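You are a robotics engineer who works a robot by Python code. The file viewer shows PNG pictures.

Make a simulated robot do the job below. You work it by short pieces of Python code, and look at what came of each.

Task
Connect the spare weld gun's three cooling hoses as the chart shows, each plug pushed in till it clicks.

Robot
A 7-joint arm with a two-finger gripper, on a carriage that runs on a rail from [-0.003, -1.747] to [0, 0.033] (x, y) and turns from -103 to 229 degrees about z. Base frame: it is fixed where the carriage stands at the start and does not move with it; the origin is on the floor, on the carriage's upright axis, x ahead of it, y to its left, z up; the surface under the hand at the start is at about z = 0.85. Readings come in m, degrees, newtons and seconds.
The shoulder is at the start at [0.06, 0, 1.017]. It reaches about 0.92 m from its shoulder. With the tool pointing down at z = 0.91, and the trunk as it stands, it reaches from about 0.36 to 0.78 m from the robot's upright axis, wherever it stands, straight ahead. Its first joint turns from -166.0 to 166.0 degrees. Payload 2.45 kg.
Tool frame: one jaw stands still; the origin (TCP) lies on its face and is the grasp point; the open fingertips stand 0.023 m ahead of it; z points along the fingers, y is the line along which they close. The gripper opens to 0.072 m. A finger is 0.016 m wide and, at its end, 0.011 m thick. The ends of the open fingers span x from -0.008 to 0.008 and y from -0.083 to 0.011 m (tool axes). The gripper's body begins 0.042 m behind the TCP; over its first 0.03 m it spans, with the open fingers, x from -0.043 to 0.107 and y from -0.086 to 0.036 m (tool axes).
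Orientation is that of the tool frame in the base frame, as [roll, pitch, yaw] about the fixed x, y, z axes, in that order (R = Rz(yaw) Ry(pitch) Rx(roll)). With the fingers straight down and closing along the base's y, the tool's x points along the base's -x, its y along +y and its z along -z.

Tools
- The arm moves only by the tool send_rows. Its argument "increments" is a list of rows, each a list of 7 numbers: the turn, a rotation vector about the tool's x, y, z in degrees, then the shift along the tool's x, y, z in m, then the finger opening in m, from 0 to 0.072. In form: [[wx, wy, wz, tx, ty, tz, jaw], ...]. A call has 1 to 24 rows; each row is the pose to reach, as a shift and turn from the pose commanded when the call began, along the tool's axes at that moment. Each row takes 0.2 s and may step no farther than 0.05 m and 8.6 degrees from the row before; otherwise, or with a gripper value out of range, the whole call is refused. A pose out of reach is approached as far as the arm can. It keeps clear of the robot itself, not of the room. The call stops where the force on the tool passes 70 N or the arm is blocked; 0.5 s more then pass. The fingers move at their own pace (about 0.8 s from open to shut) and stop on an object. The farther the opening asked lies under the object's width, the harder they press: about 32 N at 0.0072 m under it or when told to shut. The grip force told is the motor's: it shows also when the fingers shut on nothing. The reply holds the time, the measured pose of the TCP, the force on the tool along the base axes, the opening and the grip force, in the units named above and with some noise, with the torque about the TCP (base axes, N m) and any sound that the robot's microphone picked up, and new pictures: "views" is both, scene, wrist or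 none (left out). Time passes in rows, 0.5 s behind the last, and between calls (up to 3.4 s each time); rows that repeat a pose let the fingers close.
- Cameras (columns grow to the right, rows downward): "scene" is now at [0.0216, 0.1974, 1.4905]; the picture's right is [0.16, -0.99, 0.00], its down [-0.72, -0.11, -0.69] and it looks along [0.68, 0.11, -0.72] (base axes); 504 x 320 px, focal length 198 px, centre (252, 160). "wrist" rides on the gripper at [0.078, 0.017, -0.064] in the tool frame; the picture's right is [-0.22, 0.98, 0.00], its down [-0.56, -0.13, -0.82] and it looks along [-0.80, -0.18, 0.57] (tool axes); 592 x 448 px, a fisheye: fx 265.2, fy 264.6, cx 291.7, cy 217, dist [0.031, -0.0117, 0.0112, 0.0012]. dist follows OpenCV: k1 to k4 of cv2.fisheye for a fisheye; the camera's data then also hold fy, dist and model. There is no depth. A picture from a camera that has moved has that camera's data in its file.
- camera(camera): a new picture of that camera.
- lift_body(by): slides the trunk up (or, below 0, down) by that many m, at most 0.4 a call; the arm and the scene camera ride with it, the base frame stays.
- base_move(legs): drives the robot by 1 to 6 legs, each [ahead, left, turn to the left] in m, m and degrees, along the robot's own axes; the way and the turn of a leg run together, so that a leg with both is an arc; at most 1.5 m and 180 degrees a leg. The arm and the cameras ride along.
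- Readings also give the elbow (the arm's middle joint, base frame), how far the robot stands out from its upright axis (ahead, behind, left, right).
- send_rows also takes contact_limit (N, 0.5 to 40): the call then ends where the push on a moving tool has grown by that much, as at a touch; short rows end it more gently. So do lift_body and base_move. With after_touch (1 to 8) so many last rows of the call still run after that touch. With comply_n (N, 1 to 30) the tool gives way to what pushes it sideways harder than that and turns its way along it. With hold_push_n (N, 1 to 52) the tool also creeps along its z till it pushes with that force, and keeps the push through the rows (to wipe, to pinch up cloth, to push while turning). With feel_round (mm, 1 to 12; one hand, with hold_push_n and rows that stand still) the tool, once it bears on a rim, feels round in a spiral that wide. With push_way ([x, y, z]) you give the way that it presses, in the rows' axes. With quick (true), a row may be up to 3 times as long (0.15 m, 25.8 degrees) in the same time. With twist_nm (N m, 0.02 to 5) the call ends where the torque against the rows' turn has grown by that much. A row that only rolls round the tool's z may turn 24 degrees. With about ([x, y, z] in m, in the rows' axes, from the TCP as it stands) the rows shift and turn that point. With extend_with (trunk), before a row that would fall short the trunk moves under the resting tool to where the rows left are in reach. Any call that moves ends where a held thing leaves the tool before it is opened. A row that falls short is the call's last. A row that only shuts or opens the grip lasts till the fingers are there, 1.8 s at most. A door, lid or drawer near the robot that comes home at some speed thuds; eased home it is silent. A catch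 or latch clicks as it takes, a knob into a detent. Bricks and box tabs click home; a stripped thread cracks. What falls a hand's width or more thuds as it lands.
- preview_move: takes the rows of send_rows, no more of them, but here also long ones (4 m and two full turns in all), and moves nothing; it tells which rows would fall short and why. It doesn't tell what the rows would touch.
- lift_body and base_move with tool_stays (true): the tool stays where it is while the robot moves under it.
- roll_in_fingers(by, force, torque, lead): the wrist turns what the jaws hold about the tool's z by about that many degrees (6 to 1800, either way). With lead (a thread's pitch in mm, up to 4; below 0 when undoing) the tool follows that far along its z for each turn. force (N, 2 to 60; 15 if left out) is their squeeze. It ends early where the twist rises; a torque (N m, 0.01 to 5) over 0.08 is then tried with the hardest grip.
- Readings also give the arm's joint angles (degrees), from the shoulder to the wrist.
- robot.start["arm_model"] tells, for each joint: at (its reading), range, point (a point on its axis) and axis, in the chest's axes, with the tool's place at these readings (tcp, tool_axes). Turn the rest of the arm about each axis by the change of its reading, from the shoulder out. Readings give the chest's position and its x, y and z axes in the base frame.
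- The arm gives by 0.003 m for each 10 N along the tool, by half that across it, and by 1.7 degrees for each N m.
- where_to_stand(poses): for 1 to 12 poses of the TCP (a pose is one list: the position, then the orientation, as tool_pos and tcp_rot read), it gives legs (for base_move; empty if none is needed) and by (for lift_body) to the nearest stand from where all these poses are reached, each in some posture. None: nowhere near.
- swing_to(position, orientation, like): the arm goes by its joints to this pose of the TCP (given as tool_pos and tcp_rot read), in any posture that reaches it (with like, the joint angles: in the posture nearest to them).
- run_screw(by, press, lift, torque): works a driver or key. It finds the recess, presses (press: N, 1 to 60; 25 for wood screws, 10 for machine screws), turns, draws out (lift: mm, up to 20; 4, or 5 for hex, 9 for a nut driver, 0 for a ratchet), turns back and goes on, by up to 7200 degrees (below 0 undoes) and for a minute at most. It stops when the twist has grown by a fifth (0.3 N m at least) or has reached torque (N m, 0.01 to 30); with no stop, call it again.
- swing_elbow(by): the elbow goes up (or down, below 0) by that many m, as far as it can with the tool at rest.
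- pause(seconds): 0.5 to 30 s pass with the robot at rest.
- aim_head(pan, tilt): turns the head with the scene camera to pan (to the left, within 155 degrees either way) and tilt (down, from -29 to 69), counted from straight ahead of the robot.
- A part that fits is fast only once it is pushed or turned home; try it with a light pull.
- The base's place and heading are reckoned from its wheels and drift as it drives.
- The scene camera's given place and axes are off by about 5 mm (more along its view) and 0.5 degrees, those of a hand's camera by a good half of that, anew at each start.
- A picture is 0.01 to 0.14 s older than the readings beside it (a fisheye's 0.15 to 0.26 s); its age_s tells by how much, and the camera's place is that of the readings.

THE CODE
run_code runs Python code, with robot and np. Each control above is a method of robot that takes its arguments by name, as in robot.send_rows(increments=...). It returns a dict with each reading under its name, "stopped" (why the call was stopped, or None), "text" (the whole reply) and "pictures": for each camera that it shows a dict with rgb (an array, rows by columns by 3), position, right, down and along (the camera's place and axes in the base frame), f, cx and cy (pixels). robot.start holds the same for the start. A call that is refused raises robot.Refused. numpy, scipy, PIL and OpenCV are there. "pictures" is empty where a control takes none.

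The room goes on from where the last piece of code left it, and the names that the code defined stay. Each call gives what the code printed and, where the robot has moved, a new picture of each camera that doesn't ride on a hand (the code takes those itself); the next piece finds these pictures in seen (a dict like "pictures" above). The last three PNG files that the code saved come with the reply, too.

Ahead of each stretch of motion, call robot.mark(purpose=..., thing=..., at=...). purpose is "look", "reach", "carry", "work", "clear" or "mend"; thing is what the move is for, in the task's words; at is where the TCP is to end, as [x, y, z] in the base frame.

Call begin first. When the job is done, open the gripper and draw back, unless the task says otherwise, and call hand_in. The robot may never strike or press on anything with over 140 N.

Request:
begin()

```text
The code runs in /workdir/runs/start0.
t: 0.0
tool_pos: [0.4416, -0.1727, 1.3016]
tcp_rot: [-180.0, 0.0, 179.9]
ft_force: [0.3, -0.6, -0.1]
torque: [0.02, 0.01, -0.01]
grip_width: 0.072
grasp_force: 0.0
joint angles: [20.7, 8.9, -4.5, 75.1, -39.1, 118.1, -64.9]
elbow: [0.1513, -0.0373, 1.4104]
trunk travel left (down, up): [-0.5, 0.09]
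robot x, y, heading: [0.0007, -0.001, -0.3]
stands out: [0.504, 0.228, 0.243, 1.958]
chest position: [0.0005, -0.0002, 1.0171]
chest axes: [[1.0, 0.0, 0.0], [0.0, 1.0, 0.0], [0.0, 0.0, 1.0]]
head pan, tilt: [8.9, 46.5]
at 0 s; pictures: scene
```

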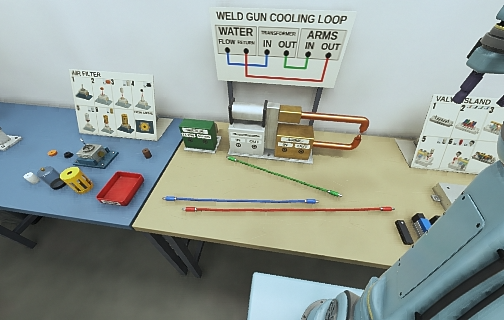

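```python
import json, cv2
from PIL import Image
s=robot.start
for k,v in s.items():
    if k not in('pictures',): print(k, v)
print({k:{a:(b if a!='rgb' else b.shape) for a,b in v.items()} for k,v in s['pictures'].items()})
p=s['pictures']['scene']
Image.fromarray(p['rgb']).resize((1512,960),Image.LANCZOS).save('a.png')
Image.fromarray(p['rgb'][0:180,160:380]).resize((1320,1080),Image.LANCZOS).save('b.png')
r=robot.camera(camera='wrist')
print(r['text'])
Image.fromarray(r['pictures']['wrist']['rgb']).save('c.png')
```

```text
stopped None
text t: 0.0
tool_pos: [0.4416, -0.1727, 1.3016]
tcp_rot: [-180.0, 0.0, 179.9]
ft_force: [0.3, -0.6, -0.1]
torque: [0.02, 0.01, -0.01]
grip_width: 0.072
grasp_force: 0.0
joint angles: [20.7, 8.9, -4.5, 75.1, -39.1, 118.1, -64.9]
elbow: [0.1513, -0.0373, 1.4104]
trunk travel left (down, up): [-0.5, 0.09]
robot x, y, heading: [0.0007, -0.001, -0.3]
stands out: [0.504, 0.228, 0.243, 1.958]
chest position: [0.0005, -0.0002, 1.0171]
chest axes: [[1.0, 0.0, 0.0], [0.0, 1.0, 0.0], [0.0, 0.0, 1.0]]
head pan, tilt: [8.9, 46.5]
t 0.0
tool_pos [0.4416, -0.1727, 1.3016]
tcp_rot [-180.0, 0.0, 179.9]
ft_force [0.3, -0.6, -0.1]
torque [0.02, 0.01, -0.01]
grip_width 0.072
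grasp_force 0.0
joint angles [20.7, 8.9, -4.5, 75.1, -39.1, 118.1, -64.9]
elbow [0.1513, -0.0373, 1.4104]
trunk travel left (down, up) [-0.5, 0.09]
robot x, y, heading [0.0007, -0.001, -0.3]
stands out [0.504, 0.228, 0.243, 1.958]
chest position [0.0005, -0.0002, 1.0171]
chest axes [[1.0, 0.0, 0.0], [0.0, 1.0, 0.0], [0.0, 0.0, 1.0]]
head pan, tilt [8.9, 46.5]
arm_model {'at': [20.7, 8.95, -4.51, 75.13, -39.1, 118.12, -64.88], 'range': [[-164.0, 164.0], [-84.0, 118.0], [-147.0, 147.0], [2.0, 147.0], [-164.0, 164.0], [-164.0, 164.0], [-172.0, 172.0]], 'point': [[0.06, 0.0, -0.1684], [0.06, 0.0, 0.0], [0.0777, -0.0067, 0.1203], [0.1533, -0.0384, 0.395], [0.2433, -0.0801, 0.4438], [0.4418, -0.173, 0.4667], [0.4419, -0.1729, 0.3967]], 'axis': [[0.0, 0.0, -1.0], [0.3535, 0.9354, 0.0], [0.1455, -0.055, 0.9878], [0.425, 0.9051, -0.0122], [0.9008, -0.4216, 0.1037], [0.7846, 0.3673, -0.4995], [0.0007, 0.0003, -1.0]], 'slides': [False, False, False, False, False, False, False], 'tcp': [0.442, -0.1729, 0.2851], 'tool_axes': [[-1.0, 0.0005, -0.0007], [0.0005, 1.0, 0.0003], [0.0007, 0.0003, -1.0]]}
{'scene': {'position': array([0.0216, 0.1974, 1.4905]), 'right': array([ 0.1555, -0.9878,  0.    ]), 'down': array([-0.716 , -0.1127, -0.6889]), 'along': array([ 0.6805,  0.1071, -0.7248]), 'f': 197.7, 'cx': 252.0, 'cy': 160.0, 'age_s': 0.031, 'rgb': (320, 504, 3)}, 'wrist': {'position': array([ 0.3643, -0.1553,  1.3664]), 'right': array([0.2172, 0.9761, 0.001 ]), 'down': array([ 0.5585, -0.1252,  0.82  ]), 'along': array([ 0.8006, -0.1776, -0.5723]), 'f': 265.2, 'cx': 291.7, 'cy': 217.0, 'fy': 264.6, 'dist': array([ 0.031 , -0.0117,  0.0112,  0.0012]), 'model': 'fisheye', 'age_s': 0.254, 'rgb': (448, 592, 3)}}
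taken
at 0 s; pictures: a.png, b.png, c.png
```

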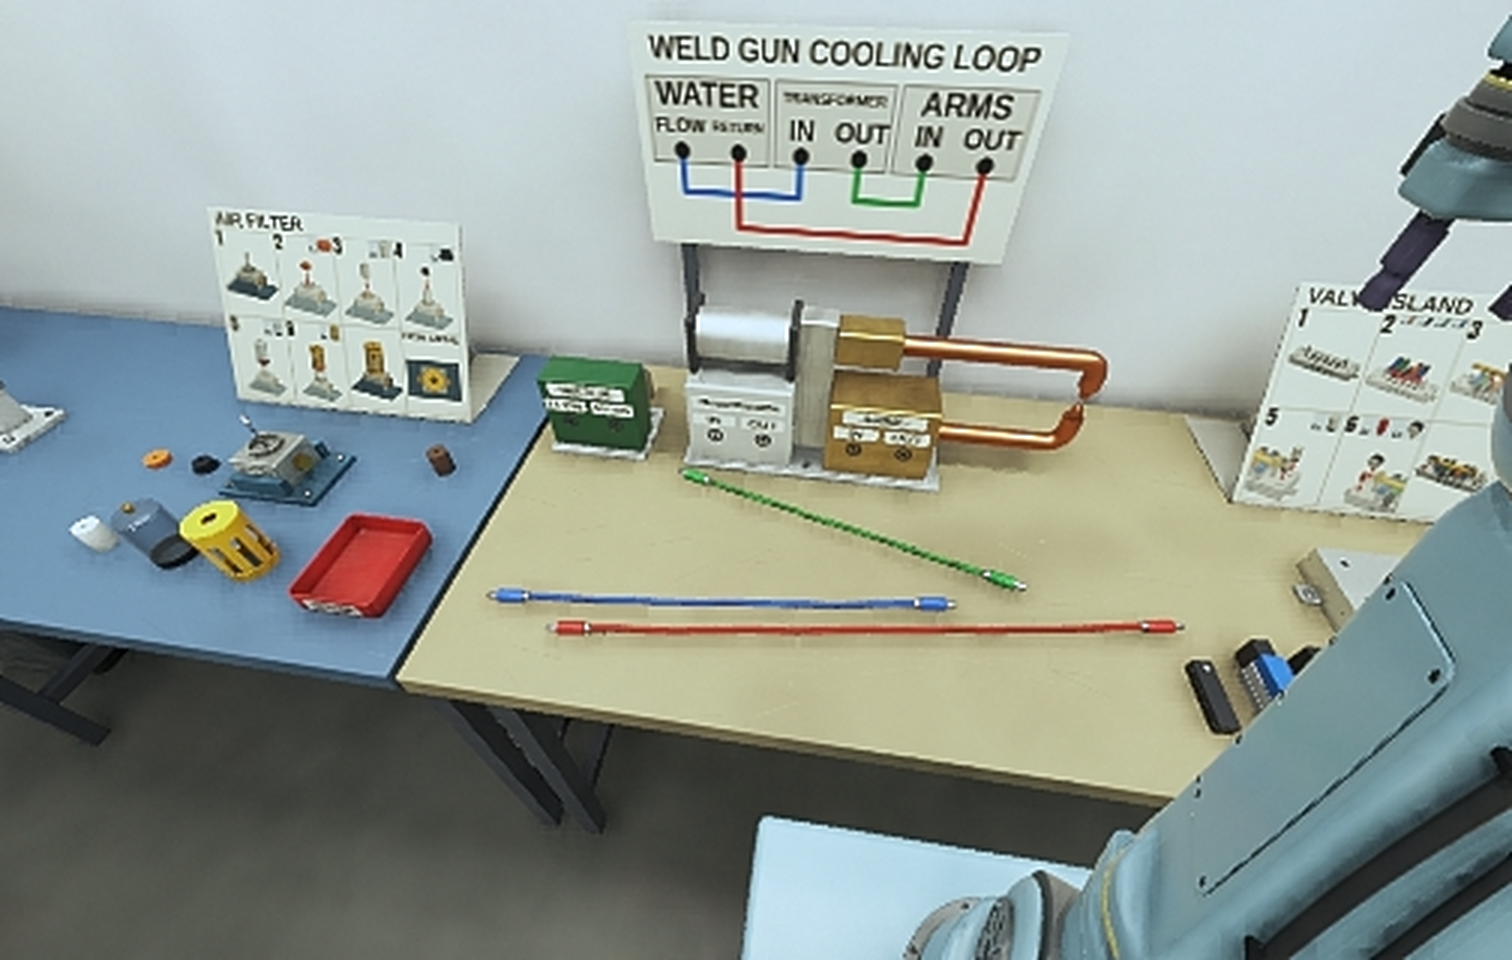

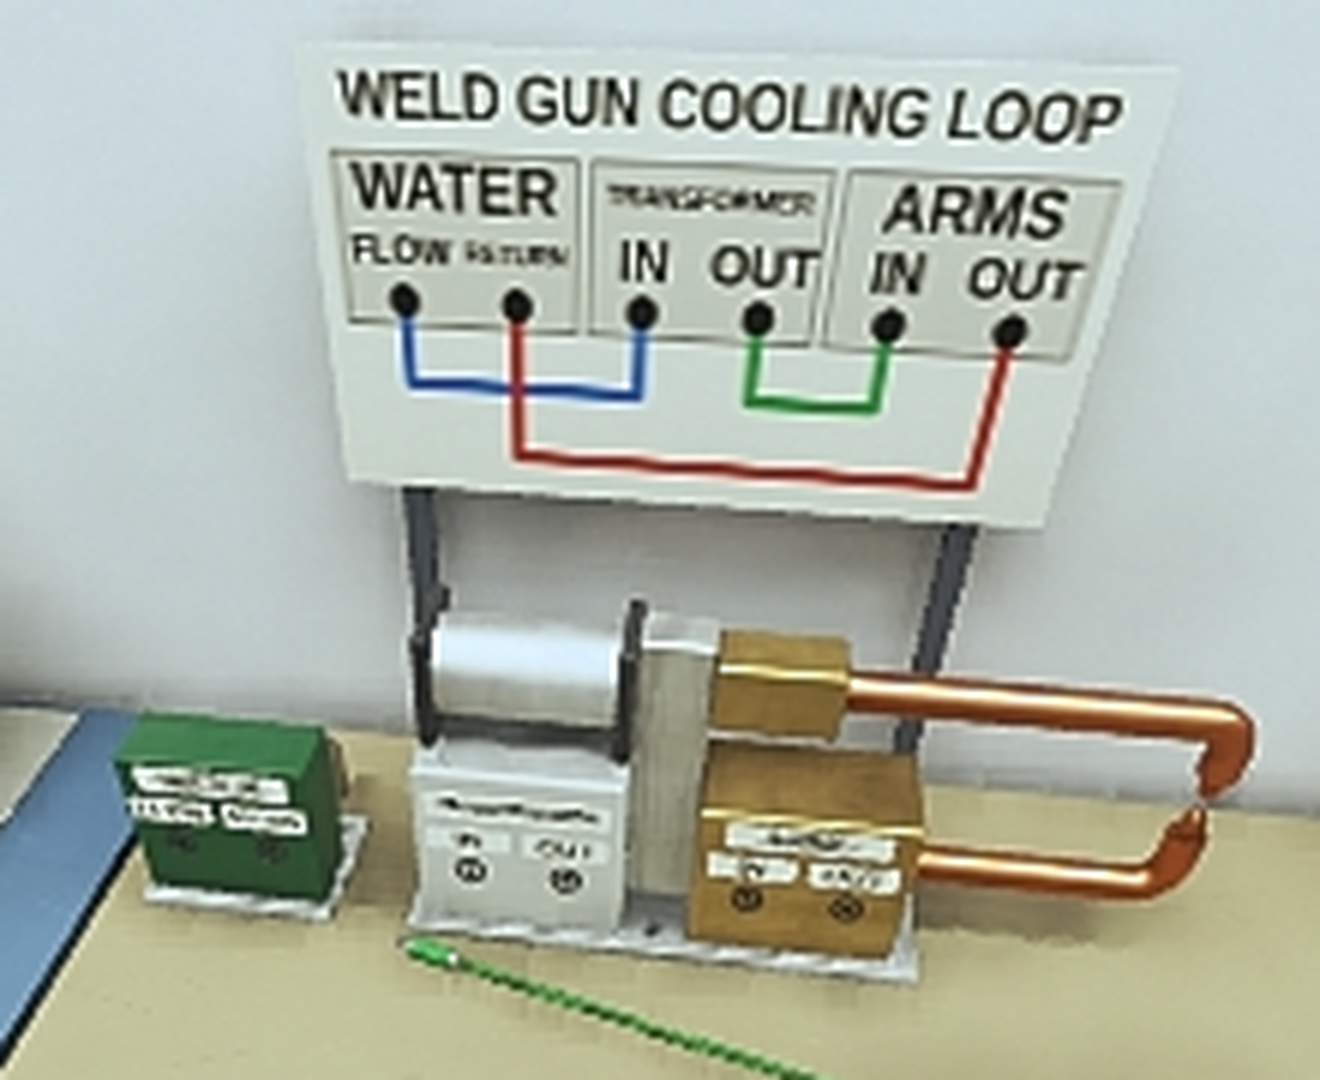

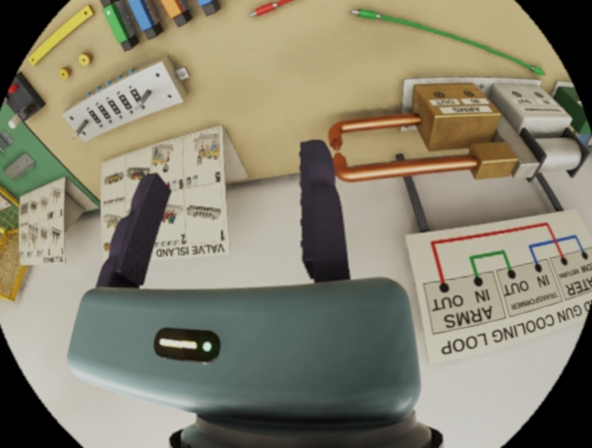

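```python
from scipy.spatial.transform import Rotation as Rot
def ray(p,u,v):
    if p.get('model')=='fisheye':
        K=np.array([[p['f'],0,p['cx']],[0,p['fy'],p['cy']],[0,0,1]])
        x=(u-p['cx'])/p['f']; y=(v-p['cy'])/p['fy']
        td=np.hypot(x,y); k=p['dist']; th=td
        for _ in range(20):
            f=th*(1+k[0]*th**2+k[1]*th**4+k[2]*th**6+k[3]*th**8)-td
            df=1+3*k[0]*th**2+5*k[1]*th**4+7*k[2]*th**6+9*k[3]*th**8
            th-=f/df
        d=np.array([np.sin(th)*x/max(td,1e-9),np.sin(th)*y/max(td,1e-9),np.cos(th)])
    else:
        d=np.array([(u-p['cx'])/p['f'],(v-p['cy'])/p['f'],1.0])
    w=d[0]*np.array(p['right'])+d[1]*np.array(p['down'])+d[2]*np.array(p['along'])
    return np.array(p['position']),w/np.linalg.norm(w)
def proj(p,X):
    d=np.array(X)-p['position']; c=np.array([d@p['right'],d@p['down'],d@p['along']])
    if p.get('model')=='fisheye':
        r=np.hypot(c[0],c[1]); th=np.arctan2(r,c[2]); k=p['dist']
        td=th*(1+k[0]*th**2+k[1]*th**4+k[2]*th**6+k[3]*th**8)
        return np.array([p['cx']+p['f']*td*c[0]/r,p['cy']+p['fy']*td*c[1]/r])
    return np.array([p['cx']+p['f']*c[0]/c[2],p['cy']+p['f']*c[1]/c[2]])
def onz(p,u,v,z):
    o,d=ray(p,u,v); return o+d*(z-o[2])/d[2]
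def tri(obs):
    A=np.zeros((3,3));b=np.zeros(3)
    for p,u,v in obs:
        o,d=ray(p,u,v); M=np.eye(3)-np.outer(d,d); A+=M;b+=M@o
    X=np.linalg.solve(A,b)
    return X,[np.round(proj(p,X)-[u,v],1) for p,u,v in obs]
def crop(p,x0,y0,x1,y1,sc,name,grid=True):
    img=p['rgb'] if isinstance(p,dict) else p
    im=cv2.resize(np.ascontiguousarray(img[y0:y1,x0:x1]),None,fx=sc,fy=sc,interpolation=cv2.INTER_CUBIC)
    if grid:
        st=10 if sc>=5 else 20
        for x in range((x0//st+1)*st,x1,st):
            X=int((x-x0+0.5)*sc); cv2.line(im,(X,0),(X,8),(255,0,255),1); cv2.putText(im,str(x),(X-12,20),0,0.4,(255,0,255),1)
        for y in range((y0//st+1)*st,y1,st):
            Y=int((y-y0+0.5)*sc); cv2.line(im,(0,Y),(8,Y),(255,0,255),1); cv2.putText(im,str(y),(10,Y+4),0,0.4,(255,0,255),1)
    Image.fromarray(im).save(name)
np.set_printoptions(precision=4,suppress=True)
S0=robot.start['pictures']['scene']; W0=r['pictures']['wrist']
# average several pictures to cut the grain
def avg(cam,n=6):
    ps=[robot.camera(camera=cam)['pictures'][cam] for _ in range(n)]
    q=dict(ps[-1]); q['rgb']=np.mean([x['rgb'].astype(float) for x in ps],0).round().astype(np.uint8)
    for k in ('position','right','down','along'): q[k]=np.mean([x[k] for x in ps],0)
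    return q
S0=avg('scene'); W0=avg('wrist')
crop(S0,150,100,330,225,8,'a.png')
crop(S0,290,170,420,230,8,'b.png')
crop(W0,330,0,592,200,5,'c.png')
for n,(u,v) in dict(bl=(163,198),br=(318,201),rl=(182,209),rr=(394,208.5),gl=(227,157),gr=(342,195)).items():
    print(n,onz(S0,u,v,0.857))
```

```text
bl [0.3711 0.5892 0.857 ]
br [0.4479 0.0178 0.857 ]
rl [0.3385 0.5008 0.857 ]
rr [ 0.4586 -0.2492  0.857 ]
gl [0.6173 0.4047 0.857 ]
gr [ 0.4888 -0.0738  0.857 ]
at 0 s; pictures: a.png, b.png, c.png
```

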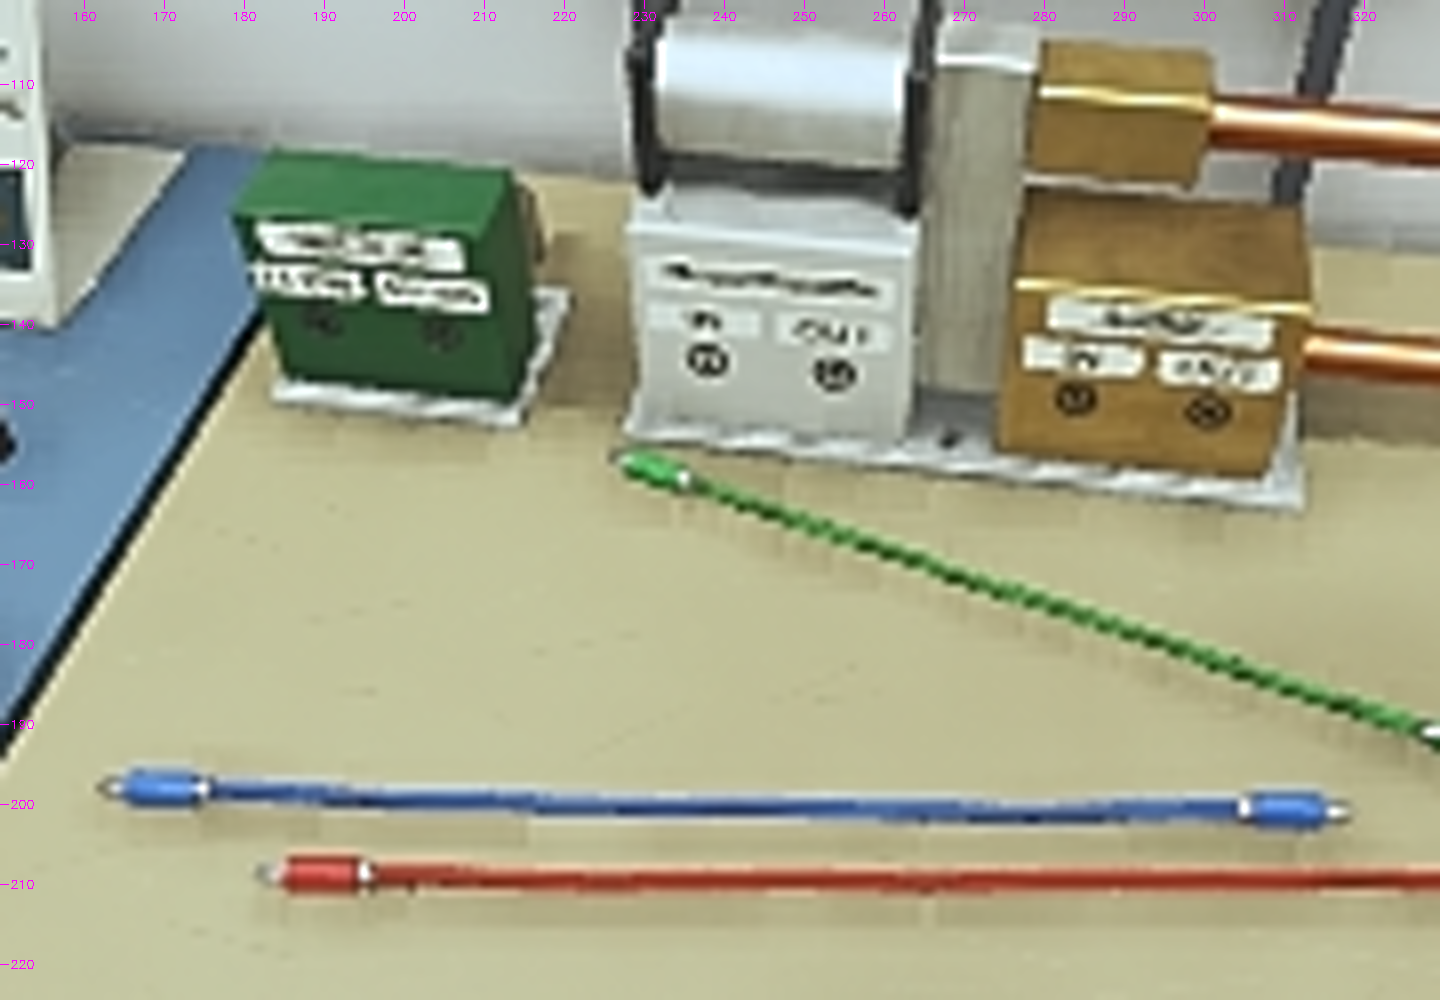

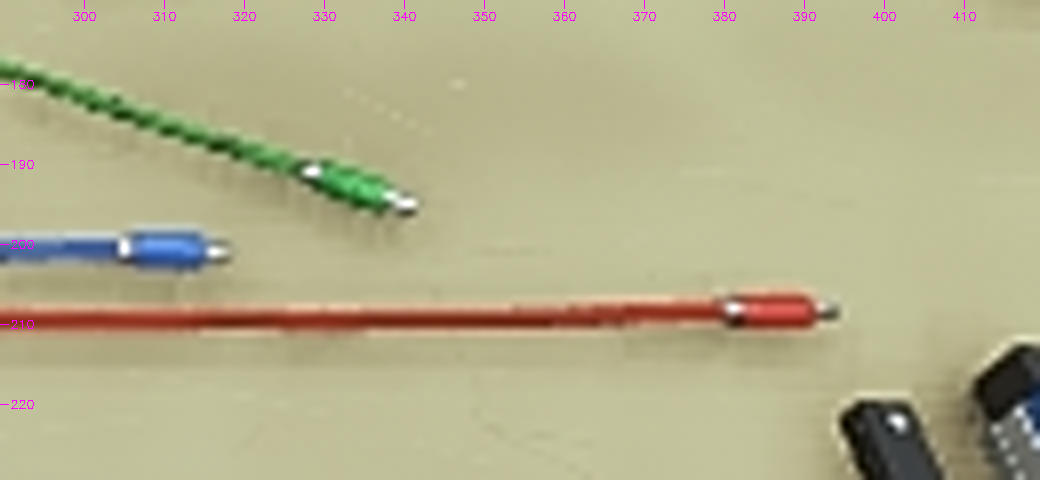

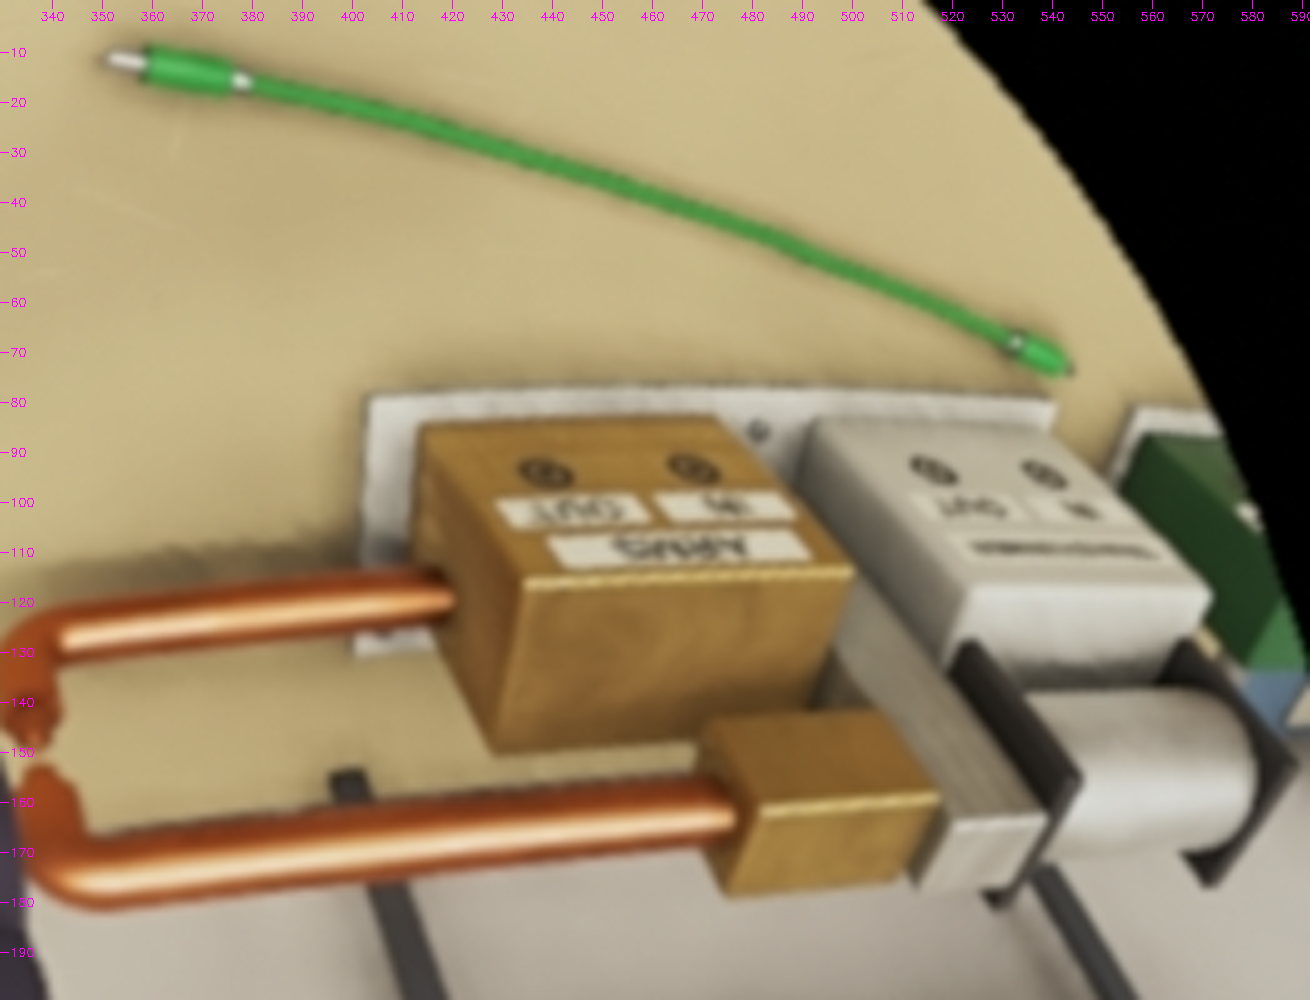

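```python
def sp(X,Y,x0,y0,sc): return (x0+X/sc-0.5,y0+Y/sc-0.5)
pairs={'A_OUT':(sp(1207,411,150,100,8),sp(546,473,330,0,5)),
'A_IN':(sp(1076,399,150,100,8),sp(693,469,330,0,5)),
'T_OUT':(sp(835,374,150,100,8),sp(934,471,330,0,5)),
'T_IN':(sp(707,360,150,100,8),sp(1043,475,330,0,5)),
'g_r_tip':(sp(417,205,290,170,8),sp(102,60,330,0,5)),
'g_r_collar':(sp(312,172,290,170,8),sp(241,81,330,0,5)),
'g_l_tip':(sp(612,459,150,100,8),sp(1073,371,330,0,5)),
'g_l_collar':(sp(685,479,150,100,8),sp(1015,343,330,0,5)),
'arm_tr':(sp(1312,309,150,100,8),sp(523,583,330,0,5)),
'arm_tl':(sp(1015,285,150,100,8),sp(853,571,330,0,5)),
'arm_br':(sp(1262,476,150,100,8),sp(420,427,330,0,5)),
'arm_bl':(sp(1000,448,150,100,8),sp(717,418,330,0,5)),
'tr_tr':(sp(917,252,150,100,8),sp(968,594,330,0,5)),
'tr_tl':(sp(630,226,150,100,8),sp(1210,597,330,0,5)),
'plate_r':(sp(1300,508,150,100,8),sp(365,395,330,0,5)),
'plate_l':(sp(625,438,150,100,8),sp(1055,400,330,0,5)),
}
for k,(a,b) in pairs.items(): print(k,*tri([(S0,*a),(W0,*b)]))
for n,(X,Y) in dict(wl=(273,402),wr=(520,424),wbr=(570,296)).items(): print(n,onz(S0,*sp(X,Y,150,100,8),0.852))
for n,(X,Y) in dict(wl=(283,381),wr=(517,402)).items(): print(n,onz(S0,*sp(X,Y,150,100,8),0.86))
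def onx(p,u,v,x):
    o,d=ray(p,u,v); return o+d*(x-o[0])/d[0]
for x in (0.66,0.67,0.68):
  print(x,onx(S0,*sp(322,321,150,100,8),x),onx(S0,*sp(443,333,150,100,8),x))
```

```text
A_OUT [0.6507 0.0877 0.9072] [array([0.2, 0.6]), array([0.7, 1.1])]
A_IN [0.6499 0.1572 0.9078] [array([0.1, 0.4]), array([0.4, 0.7])]
T_OUT [0.6485 0.2877 0.9099] [array([0. , 0.1]), array([0.1, 0.2])]
T_IN [0.6496 0.3587 0.9091] [array([0. , 0.1]), array([0.1, 0.2])]
g_r_tip [ 0.4837 -0.0736  0.8584] [array([0.7, 0.8]), array([1.5, 1.3])]
g_r_collar [ 0.4952 -0.0252  0.8601] [array([0.3, 0.5]), array([0.8, 0.8])]
g_l_tip [0.6193 0.4101 0.8564] [array([-0.1, -0.2]), array([-0.2, -0.4])]
g_l_collar [0.6076 0.3652 0.8573] [array([0. , 0.1]), array([0.1, 0.2])]
arm_tr [0.6549 0.0484 0.9782] [array([0.3, 0.8]), array([1. , 1.6])]
arm_tl [0.6531 0.1966 0.979 ] [array([0.1, 0.3]), array([0.2, 0.5])]
arm_br [0.6529 0.0491 0.8603] [array([0.3, 0.7]), array([1. , 1.3])]
arm_bl [0.6499 0.1942 0.8644] [array([0.1, 0.4]), array([0.5, 0.7])]
tr_tr [0.6534 0.2474 0.9942] [array([0. , 0.1]), array([0.1, 0.2])]
tr_tl [0.6509 0.3948 0.997 ] [array([-0. , -0.3]), array([-0.2, -0.5])]
plate_r [0.6407 0.0269 0.8507] [array([0.4, 0.8]), array([1.1, 1.4])]
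plate_l [0.6377 0.4071 0.8547] [array([-0. , -0.1]), array([-0.1, -0.2])]
wl [0.6367 0.6186 0.852 ]
wr [0.6414 0.4704 0.852 ]
wbr [0.7575 0.4721 0.852 ]
wl [0.6469 0.6145 0.86  ]
wr [0.651  0.4739 0.86  ]
0.66 [0.66   0.5864 0.8987] [0.66   0.5143 0.8994]
0.67 [0.67   0.5925 0.8895] [0.67   0.5193 0.8902]
0.68 [0.68   0.5986 0.8802] [0.68   0.5242 0.8809]
at 0 s; pictures: none, as the robot has not moved
```

```python
def Rtool(phi,th):
    p=np.radians(phi);t=np.radians(th)
    d=np.array([np.cos(p),np.sin(p),0]);Z=np.array([0,0,1.])
    z=np.sin(t)*d-np.cos(t)*Z; x=-np.cos(t)*d-np.sin(t)*Z
    return np.column_stack([x,np.cross(z,x),z])
def rpy(R): return Rot.from_matrix(R).as_euler('xyz',degrees=True)
def Rof(e): return Rot.from_euler('xyz',e,degrees=True).as_matrix()
TH=24
G=np.array([0,-0.008,0.018])
def pose(P,phi,th=TH):
    R=Rtool(phi,th); return np.array(P)-R@G,R
def pl(pR): return [float(x) for x in list(pR[0])+list(rpy(pR[1]))]
T={'g_r':pose([0.490,-0.047,0.858],-104),'A_IN':pose([0.635,0.157,0.909],0),'T_OUT':pose([0.635,0.288,0.909],0),
'FLOW':pose([0.635,0.58,0.909],0),'RET':pose([0.635,0.51,0.909],0),'T_IN':pose([0.635,0.358,0.909],0),
'b_l':pose([0.375,0.56,0.858],97),'r_l':pose([0.343,0.47,0.858],99),'r_r':pose([0.454,-0.22,0.858],-81),'b_r':pose([0.444,0.045,0.858],-82)}
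for k,v in T.items():
    w=robot.where_to_stand(poses=[pl(v)]); print(k,w['text'])
print(robot.where_to_stand(poses=[pl(v) for v in T.values()])['text'])
# fingers in the wrist picture
R0=Rof(robot.start['tcp_rot']);p0=np.array(robot.start['tool_pos'])
im=cv2.resize(W0['rgb'],None,fx=2.5,fy=2.5,interpolation=cv2.INTER_CUBIC)
def dot(im,uv,sc,c=(255,0,0),x0=0,y0=0,r=3): cv2.circle(im,(int(round((uv[0]-x0+.5)*sc)),int(round((uv[1]-y0+.5)*sc))),r,c,-1)
for x in(-.008,.008):
  for y in (0,.011,-.072,-.083):
    for z in (0.023,0): dot(im,proj(W0,p0+R0@[x,y,z]),2.5,(255,0,0) if x>0 else (0,255,255))
for x in(-.043,0.043,0.03):
  for y in (-.086,.036):
    for z in (-0.042,-0.072): dot(im,proj(W0,p0+R0@[x,y,z]),2.5,(255,255,0))
Image.fromarray(im).save('a.png')
crop(S0,430,0,504,120,9,'b.png')
```

```text
g_r legs: []
by: 0.0
A_IN legs: []
by: 0.0
T_OUT legs: []
by: 0.0
FLOW legs: None
by: None
RET legs: [[0.0001, 0.03, 0.0], [0.0, 0.0, 15.0]]
by: 0.0
T_IN legs: [[0.0001, 0.03, 0.0]]
by: 0.0
b_l legs: []
by: 0.0
r_l legs: []
by: 0.0
r_r legs: []
by: 0.0
b_r legs: []
by: 0.0
legs: None
by: None
at 0 s; pictures: scene, a.png, b.png
```

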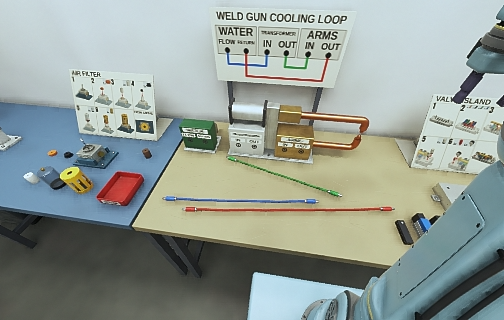

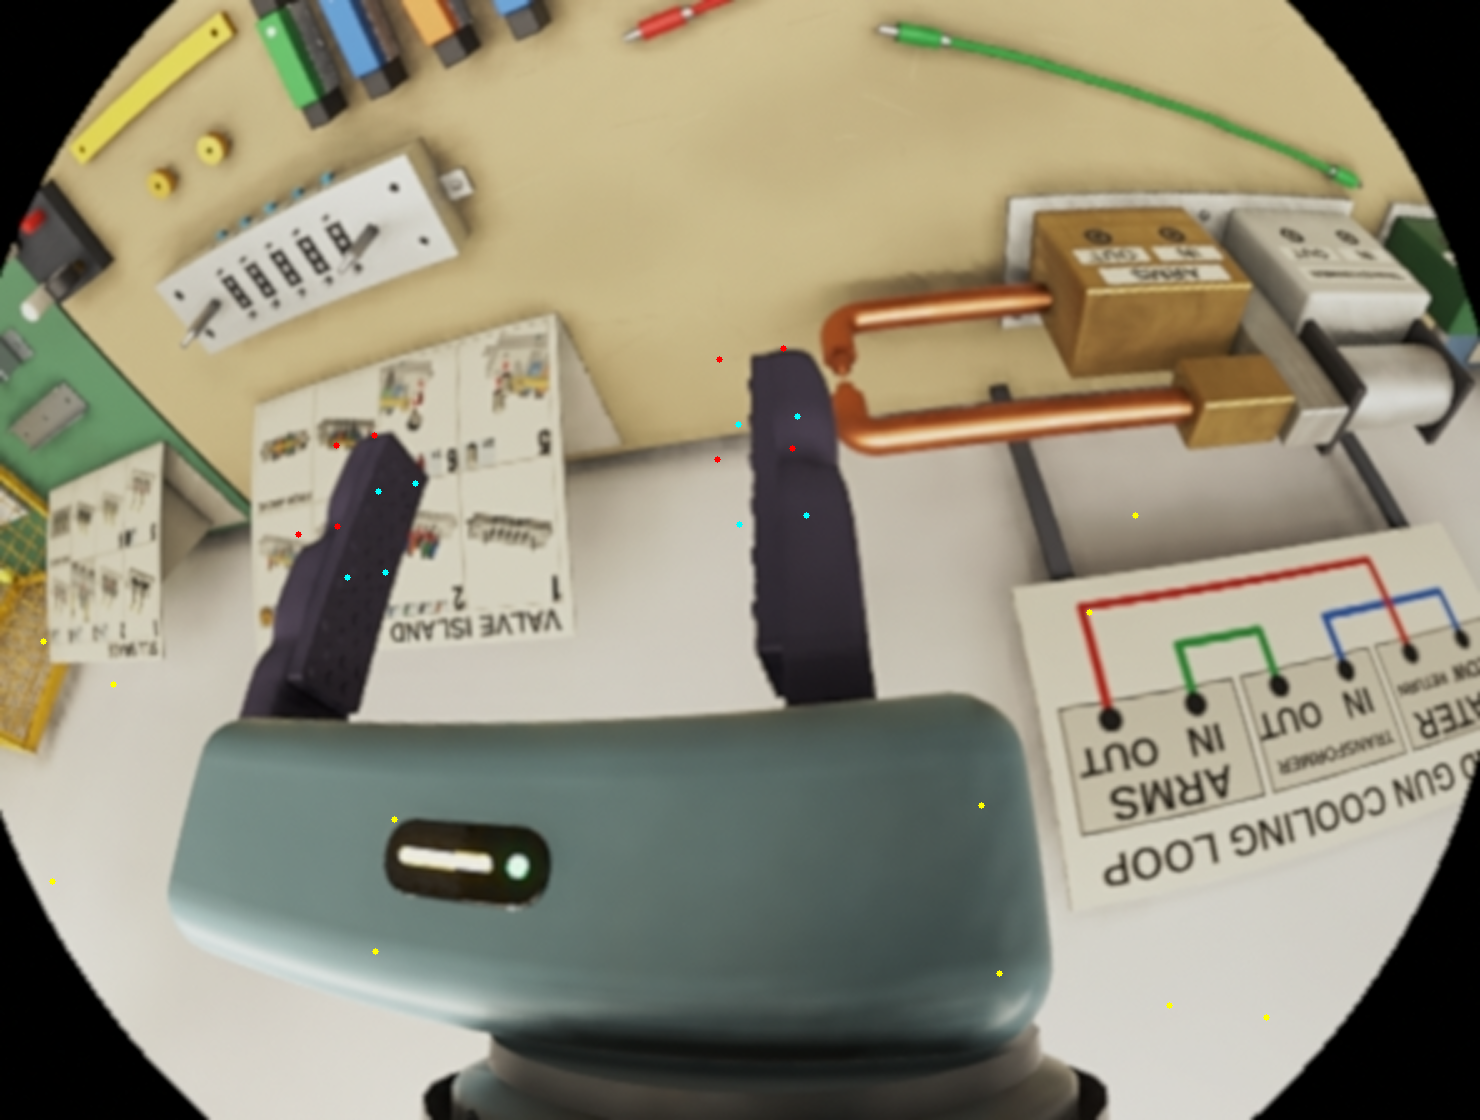

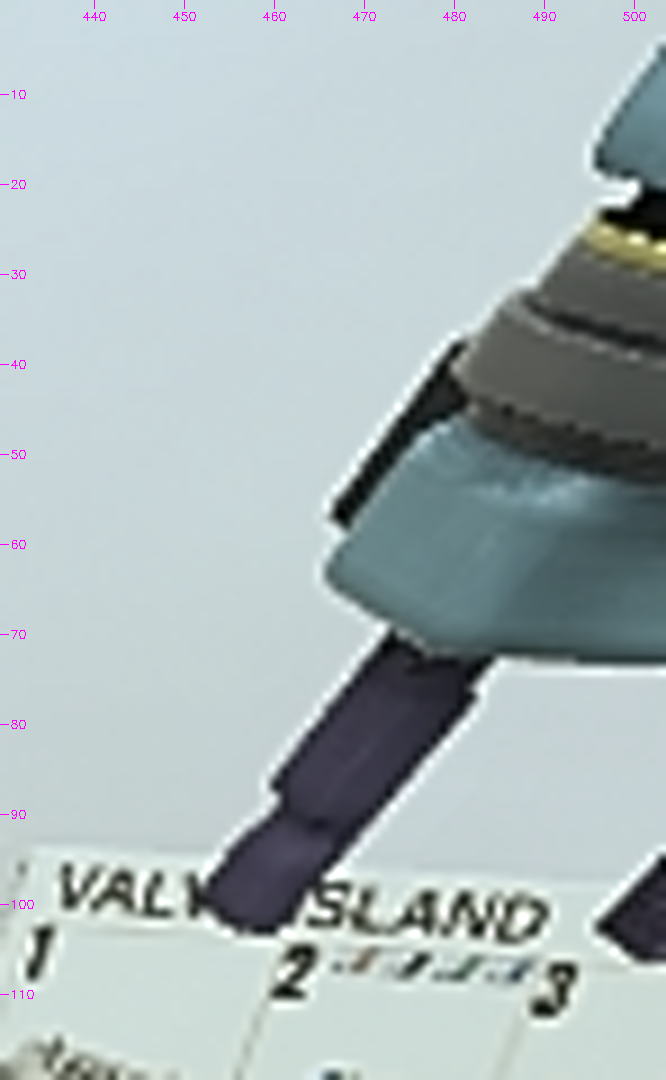

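```python
from scipy.optimize import least_squares
AM=robot.start['arm_model']
q0=np.array(AM['at']);PT=np.array(AM['point']);AX=np.array(AM['axis']);AX/=np.linalg.norm(AX,axis=1)[:,None]
RNG=np.array(AM['range']);TCP0=np.array(AM['tcp']);RT0=np.array(AM['tool_axes']).T
def fk(q,chest=(np.array([0,0,1.017]),np.eye(3)),all=False):
    R=np.eye(3);t=np.zeros(3);pts=[]
    for i in range(7):
        pts.append(R@PT[i]+t)
        Ri=Rot.from_rotvec(AX[i]*np.radians(q[i]-q0[i])).as_matrix()
        t=t+R@(PT[i]-Ri@PT[i]);R=R@Ri
    c,C=chest
    if all: return [c+C@x for x in pts]
    return c+C@(R@TCP0+t),C@R@RT0
def ik(p,R,qi,chest,w=2e-5):
    def f(q):
        a,B=fk(q,chest)
        return np.r_[a-p,0.2*Rot.from_matrix(B@R.T).as_rotvec(),w*(q-qi)]
    s=least_squares(f,np.clip(qi,RNG[:,0]+1,RNG[:,1]-1),bounds=(RNG[:,0],RNG[:,1]))
    e=f(s.x); return s.x,np.linalg.norm(e[:3]),np.degrees(np.linalg.norm(e[3:6])/0.2)
def chest_of(y,h,z): return np.array([0,y,z]),Rot.from_euler('z',h,degrees=True).as_matrix()
print(np.linalg.norm(PT[3]-PT[1]),np.linalg.norm(PT[5]-PT[3]),np.linalg.norm(TCP0-PT[5]))
def pose(P,phi,th=TH,roll=0,G=G):
    R=Rtool(phi,th); d=np.array([np.cos(np.radians(phi)),np.sin(np.radians(phi)),0])
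    R=Rot.from_rotvec(d*np.radians(roll)).as_matrix()@R
    return np.array(P)-R@G,R
for y,h,z in [(0.03,0,1.017),(0.03,20,1.017),(0.03,40,1.017),(0.03,20,1.09),(0.03,40,1.09)]:
  for roll in (0,10,20):
    p,R=pose([0.635,0.58,0.909],0,TH,roll)
    q,e,er=ik(p,R,np.array([-40+h,70,0,30,0,100,-40.]),chest_of(y,h,z))
    print(y,h,z,roll,q.round(0),round(e,4),round(er,1),np.linalg.norm(p-R[:,2]*0.1816-fk(q,chest_of(y,h,z),True)[1]).round(3))
for roll in (0,5,10,15,20,25):
    print(roll,robot.where_to_stand(poses=[pl(pose([0.635,0.58,0.909],0,TH,roll))])['text'])
```

```text
0.40768179993715686 0.3263285154564339 0.18160013766514604
0.03 0 1.017 0 [-51.  80. -27.  12. -16.  84.  24.] 0.0083 2.1 0.749
0.03 0 1.017 10 [-53.  72. -26.  30.  -2.  66.  27.] 0.0 0.0 0.725
0.03 0 1.017 20 [-54.  66. -27.  46.  16.  48.  24.] 0.0 0.0 0.702
0.03 20 1.017 0 [-30.  79. -25.  12. -18.  86.  22.] 0.0012 0.3 0.736
0.03 20 1.017 10 [-34.  69. -29.  40.   4.  60.  25.] 0.0 0.0 0.713
0.03 20 1.017 20 [-34.  64. -28.  52.  20.  45.  20.] 0.0 0.0 0.691
0.03 40 1.017 0 [-10.  75. -27.  24. -12.  78.  22.] 0.0 0.0 0.73
0.03 40 1.017 10 [-13.  67. -29.  43.   6.  58.  23.] 0.0 0.0 0.708
0.03 40 1.017 20 [-13.  63. -27.  54.  22.  44.  18.] 0.0 0.0 0.686
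0.03 20 1.09 0 [-31.  82. -26.  20. -12.  74.  27.] 0.0 0.0 0.732
0.03 20 1.09 10 [-35.  74. -30.  42.   9.  52.  27.] 0.0 0.0 0.709
0.03 20 1.09 20 [-34.  69. -27.  53.  27.  38.  19.] 0.0 0.0 0.688
0.03 40 1.09 0 [-12.  79. -29.  29.  -7.  68.  26.] 0.0 0.0 0.726
0.03 40 1.09 10 [-14.  73. -30.  45.  12.  50.  24.] 0.0 0.0 0.704
0.03 40 1.09 20 [-13.  68. -26.  55.  28.  36.  16.] 0.0 0.0 0.683
0 legs: None
by: None
5 legs: None
by: None
10 legs: None
by: None
15 legs: None
by: None
20 legs: [[0.0001, 0.03, 0.0], [0.0, 0.0, 15.0]]
by: 0.0
25 legs: [[0.0001, 0.03, 0.0]]
by: 0.0
at 0 s; pictures: scene
```

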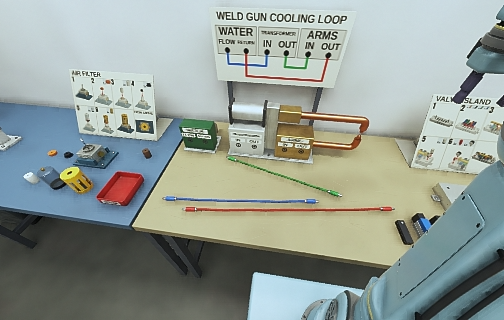

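```python
from scipy.spatial.transform import Slerp
state={'p':np.array(robot.start['tool_pos']),'R':Rof(robot.start['tcp_rot'])}
def rel(p,R,jaw,p0=None,R0=None):
    p0=state['p'] if p0 is None else p0; R0=state['R'] if R0 is None else R0
    return [float(x) for x in np.r_[np.degrees(Rot.from_matrix(R0.T@R).as_rotvec()),R0.T@(p-p0),jaw]]
for nm,P,roll in [('T_IN',[0.635,0.358,0.909],0),('T_IN',[0.635,0.358,0.909],10),('y.45',[0.635,0.45,0.909],0),('RET',[0.635,0.51,0.909],0),('RET',[0.635,0.51,0.909],10),('FLOW',[0.635,0.55,0.909],10),('FLOW',[0.635,0.55,0.909],20),('FLOW',[0.635,0.58,0.909],20)]:
    a=pose([0.55,0.25,1.0],0); b=pose(P,0,TH,roll)
    w=robot.preview_move(increments=[rel(*a,0.03),rel(*b,0.03)])
    print(nm,roll,w['text'])
print(onz(S0,134,226,0.85),onz(S0,380,264,0.85))
```

```text
T_IN 0 every row is in reach
T_IN 10 every row is in reach
y.45 0 every row is in reach
RET 0 every row is in reach
RET 10 every row is in reach
FLOW 10 every row is in reach
FLOW 20 every row is in reach
FLOW 20 every row is in reach
[0.2555 0.6395 0.85  ] [ 0.2599 -0.1512  0.85  ]
at 0 s; pictures: scene
```

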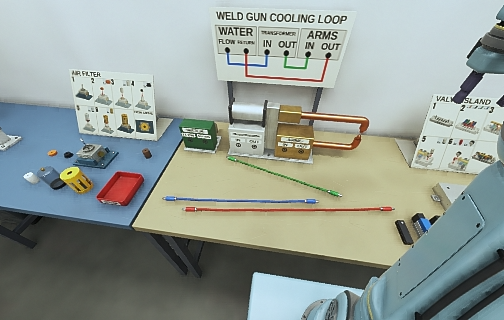

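```python
last={}
def upd(w,show=True):
    global last
    last=w; state['p']=np.array(w['tool_pos']); state['R']=Rof(w['tcp_rot'])
    if show:
        keep=[l for l in w['text'].split('\n') if not l.startswith(('chest axes','stands out','trunk travel','head pan','elbow','robot x'))]
        print(' | '.join(keep))
    return w
robot.mark(purpose='reach',thing='green hose plug',at=[0.471,-0.023,1.30])
w=upd(robot.base_move(legs=[[0.0001,0.03,0.0],[0,0,15.0]]))
print(w['text'])
S1=avg('scene'); W1=avg('wrist')
crop(S1,150,70,504,300,4,'a.png'); crop(W1,0,0,592,448,2,'b.png')
```

```text
t: 1.8 | tool_pos: [0.4706, -0.0234, 1.3032] | tcp_rot: [-180.0, 0.0, -165.2] | ft_force: [0.2, 0.0, -0.3] | torque: [0.0, 0.03, 0.01] | grip_width: 0.072 | grasp_force: 0.0 | joint angles: [20.7, 9.0, -4.5, 75.1, -39.1, 118.1, -64.9] | chest position: [-0.0002, 0.0285, 1.0174]
t: 1.8
tool_pos: [0.4706, -0.0234, 1.3032]
tcp_rot: [-180.0, 0.0, -165.2]
ft_force: [0.2, 0.0, -0.3]
torque: [0.0, 0.03, 0.01]
grip_width: 0.072
grasp_force: 0.0
joint angles: [20.7, 9.0, -4.5, 75.1, -39.1, 118.1, -64.9]
elbow: [0.1573, 0.0308, 1.4115]
trunk travel left (down, up): [-0.5, 0.09]
robot x, y, heading: [0.0003, 0.0275, 15.1]
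stands out: [0.504, 0.633, 0.237, 1.951]
chest position: [-0.0002, 0.0285, 1.0174]
chest axes: [[0.9663, 0.2575, 0.0], [-0.2575, 0.9663, 0.0], [0.0, 0.0, 1.0]]
head pan, tilt: [8.9, 46.5]
at 2 s; pictures: scene, a.png, b.png
```

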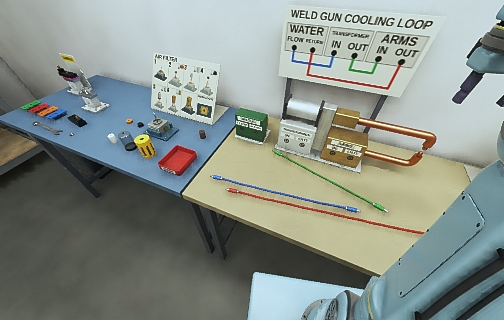

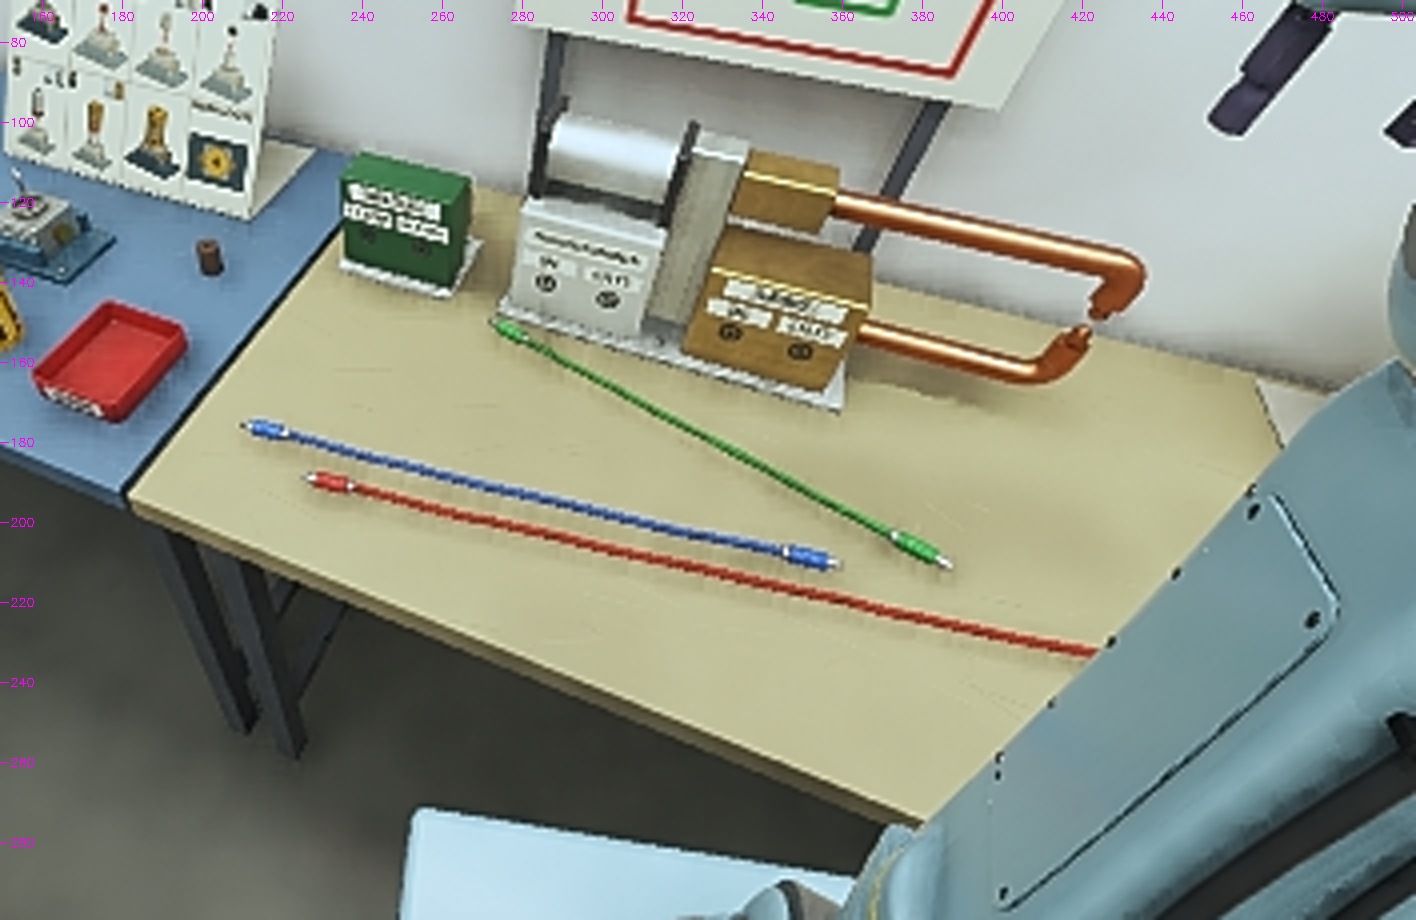

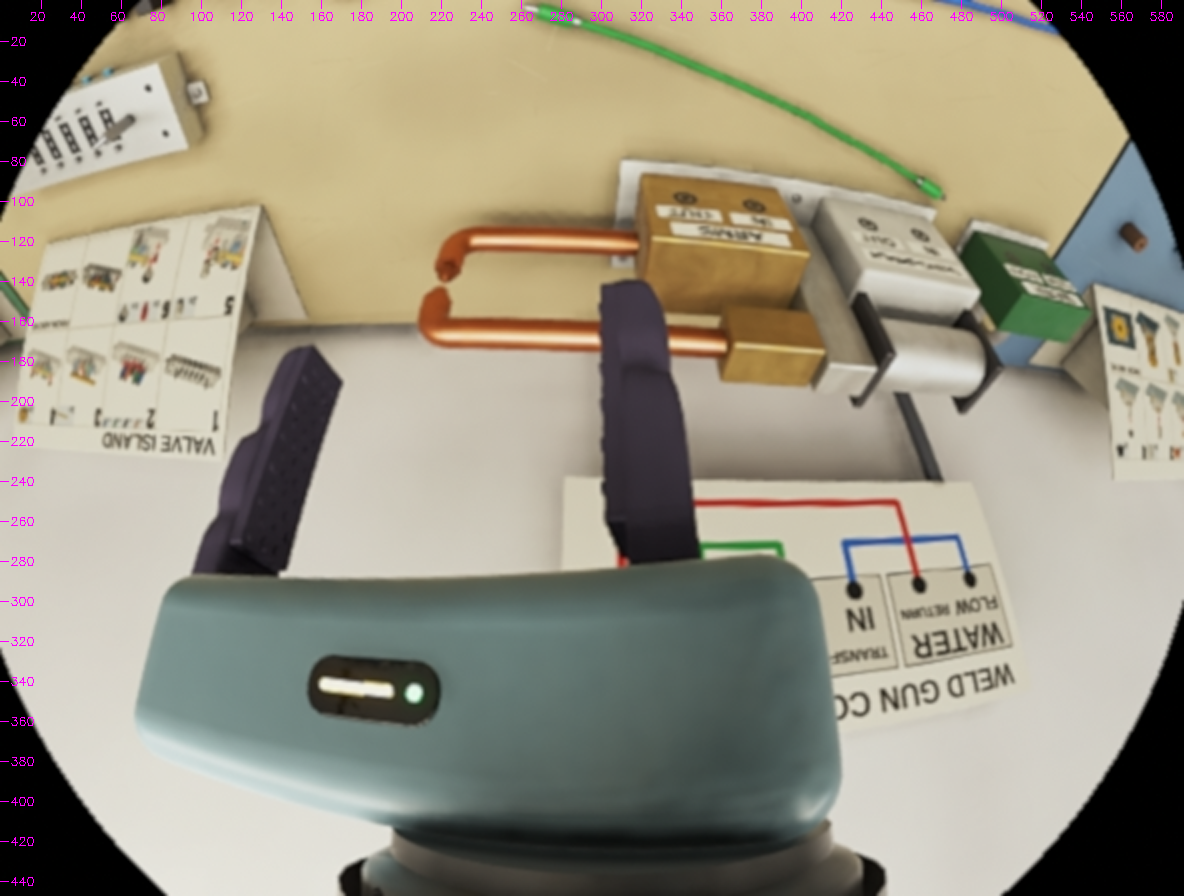

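```python
ps=[robot.camera(camera='wrist') for _ in range(8)]
print(ps[0].keys())
for x in ps: 
    x=x['pictures']['wrist']; print(x['position'],x['right'],x['along'])
def camT(p): return np.array(p['position']),np.column_stack([p['right'],p['down'],p['along']])
for W,ww in((robot.start['pictures']['wrist'],robot.start),(W1,last)):
    c,C=camT(W);R=Rof(ww['tcp_rot']); print(R.T@(c-ww['tool_pos']));print(R.T@C)
crop(W1,280,125,360,290,7,'a.png'); crop(W1,95,160,185,295,8,'b.png')
print(onz(S1,*sp(952,567,150,70,4),0.858),onz(S1,*sp(897,537,150,70,4),0.858))
```

```text
dict_keys(['stopped', 'text', 'taken', 'pictures'])
[ 0.3916 -0.0263  1.3665] [-0.0397  0.9992 -0.0002] [ 0.8191  0.0324 -0.5727]
[ 0.3916 -0.0263  1.3665] [-0.0397  0.9992 -0.0002] [ 0.8191  0.0324 -0.5727]
[ 0.3916 -0.0263  1.3665] [-0.0397  0.9992 -0.0002] [ 0.8191  0.0324 -0.5727]
[ 0.3916 -0.0263  1.3665] [-0.0397  0.9992 -0.0002] [ 0.8191  0.0324 -0.5727]
[ 0.3916 -0.0263  1.3665] [-0.0397  0.9992 -0.0002] [ 0.8191  0.0324 -0.5727]
[ 0.3916 -0.0263  1.3665] [-0.0397  0.9992 -0.0002] [ 0.8191  0.0324 -0.5727]
[ 0.3916 -0.0263  1.3665] [-0.0397  0.9992 -0.0002] [ 0.8191  0.0324 -0.5727]
[ 0.3916 -0.0263  1.3665] [-0.0397  0.9992 -0.0002] [ 0.8191  0.0324 -0.5727]
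[ 0.0773  0.0173 -0.0648]
[[-0.2155 -0.5587 -0.8009]
 [ 0.9765 -0.1242 -0.1762]
 [-0.001  -0.82    0.5723]]
[ 0.0771  0.0174 -0.0633]
[[-0.2169 -0.5592 -0.8002]
 [ 0.9762 -0.1242 -0.1779]
 [ 0.0002 -0.8198  0.5727]]
[ 0.4849 -0.0708  0.858 ] [ 0.4981 -0.0257  0.858 ]
at 2 s; pictures: a.png, b.png
```

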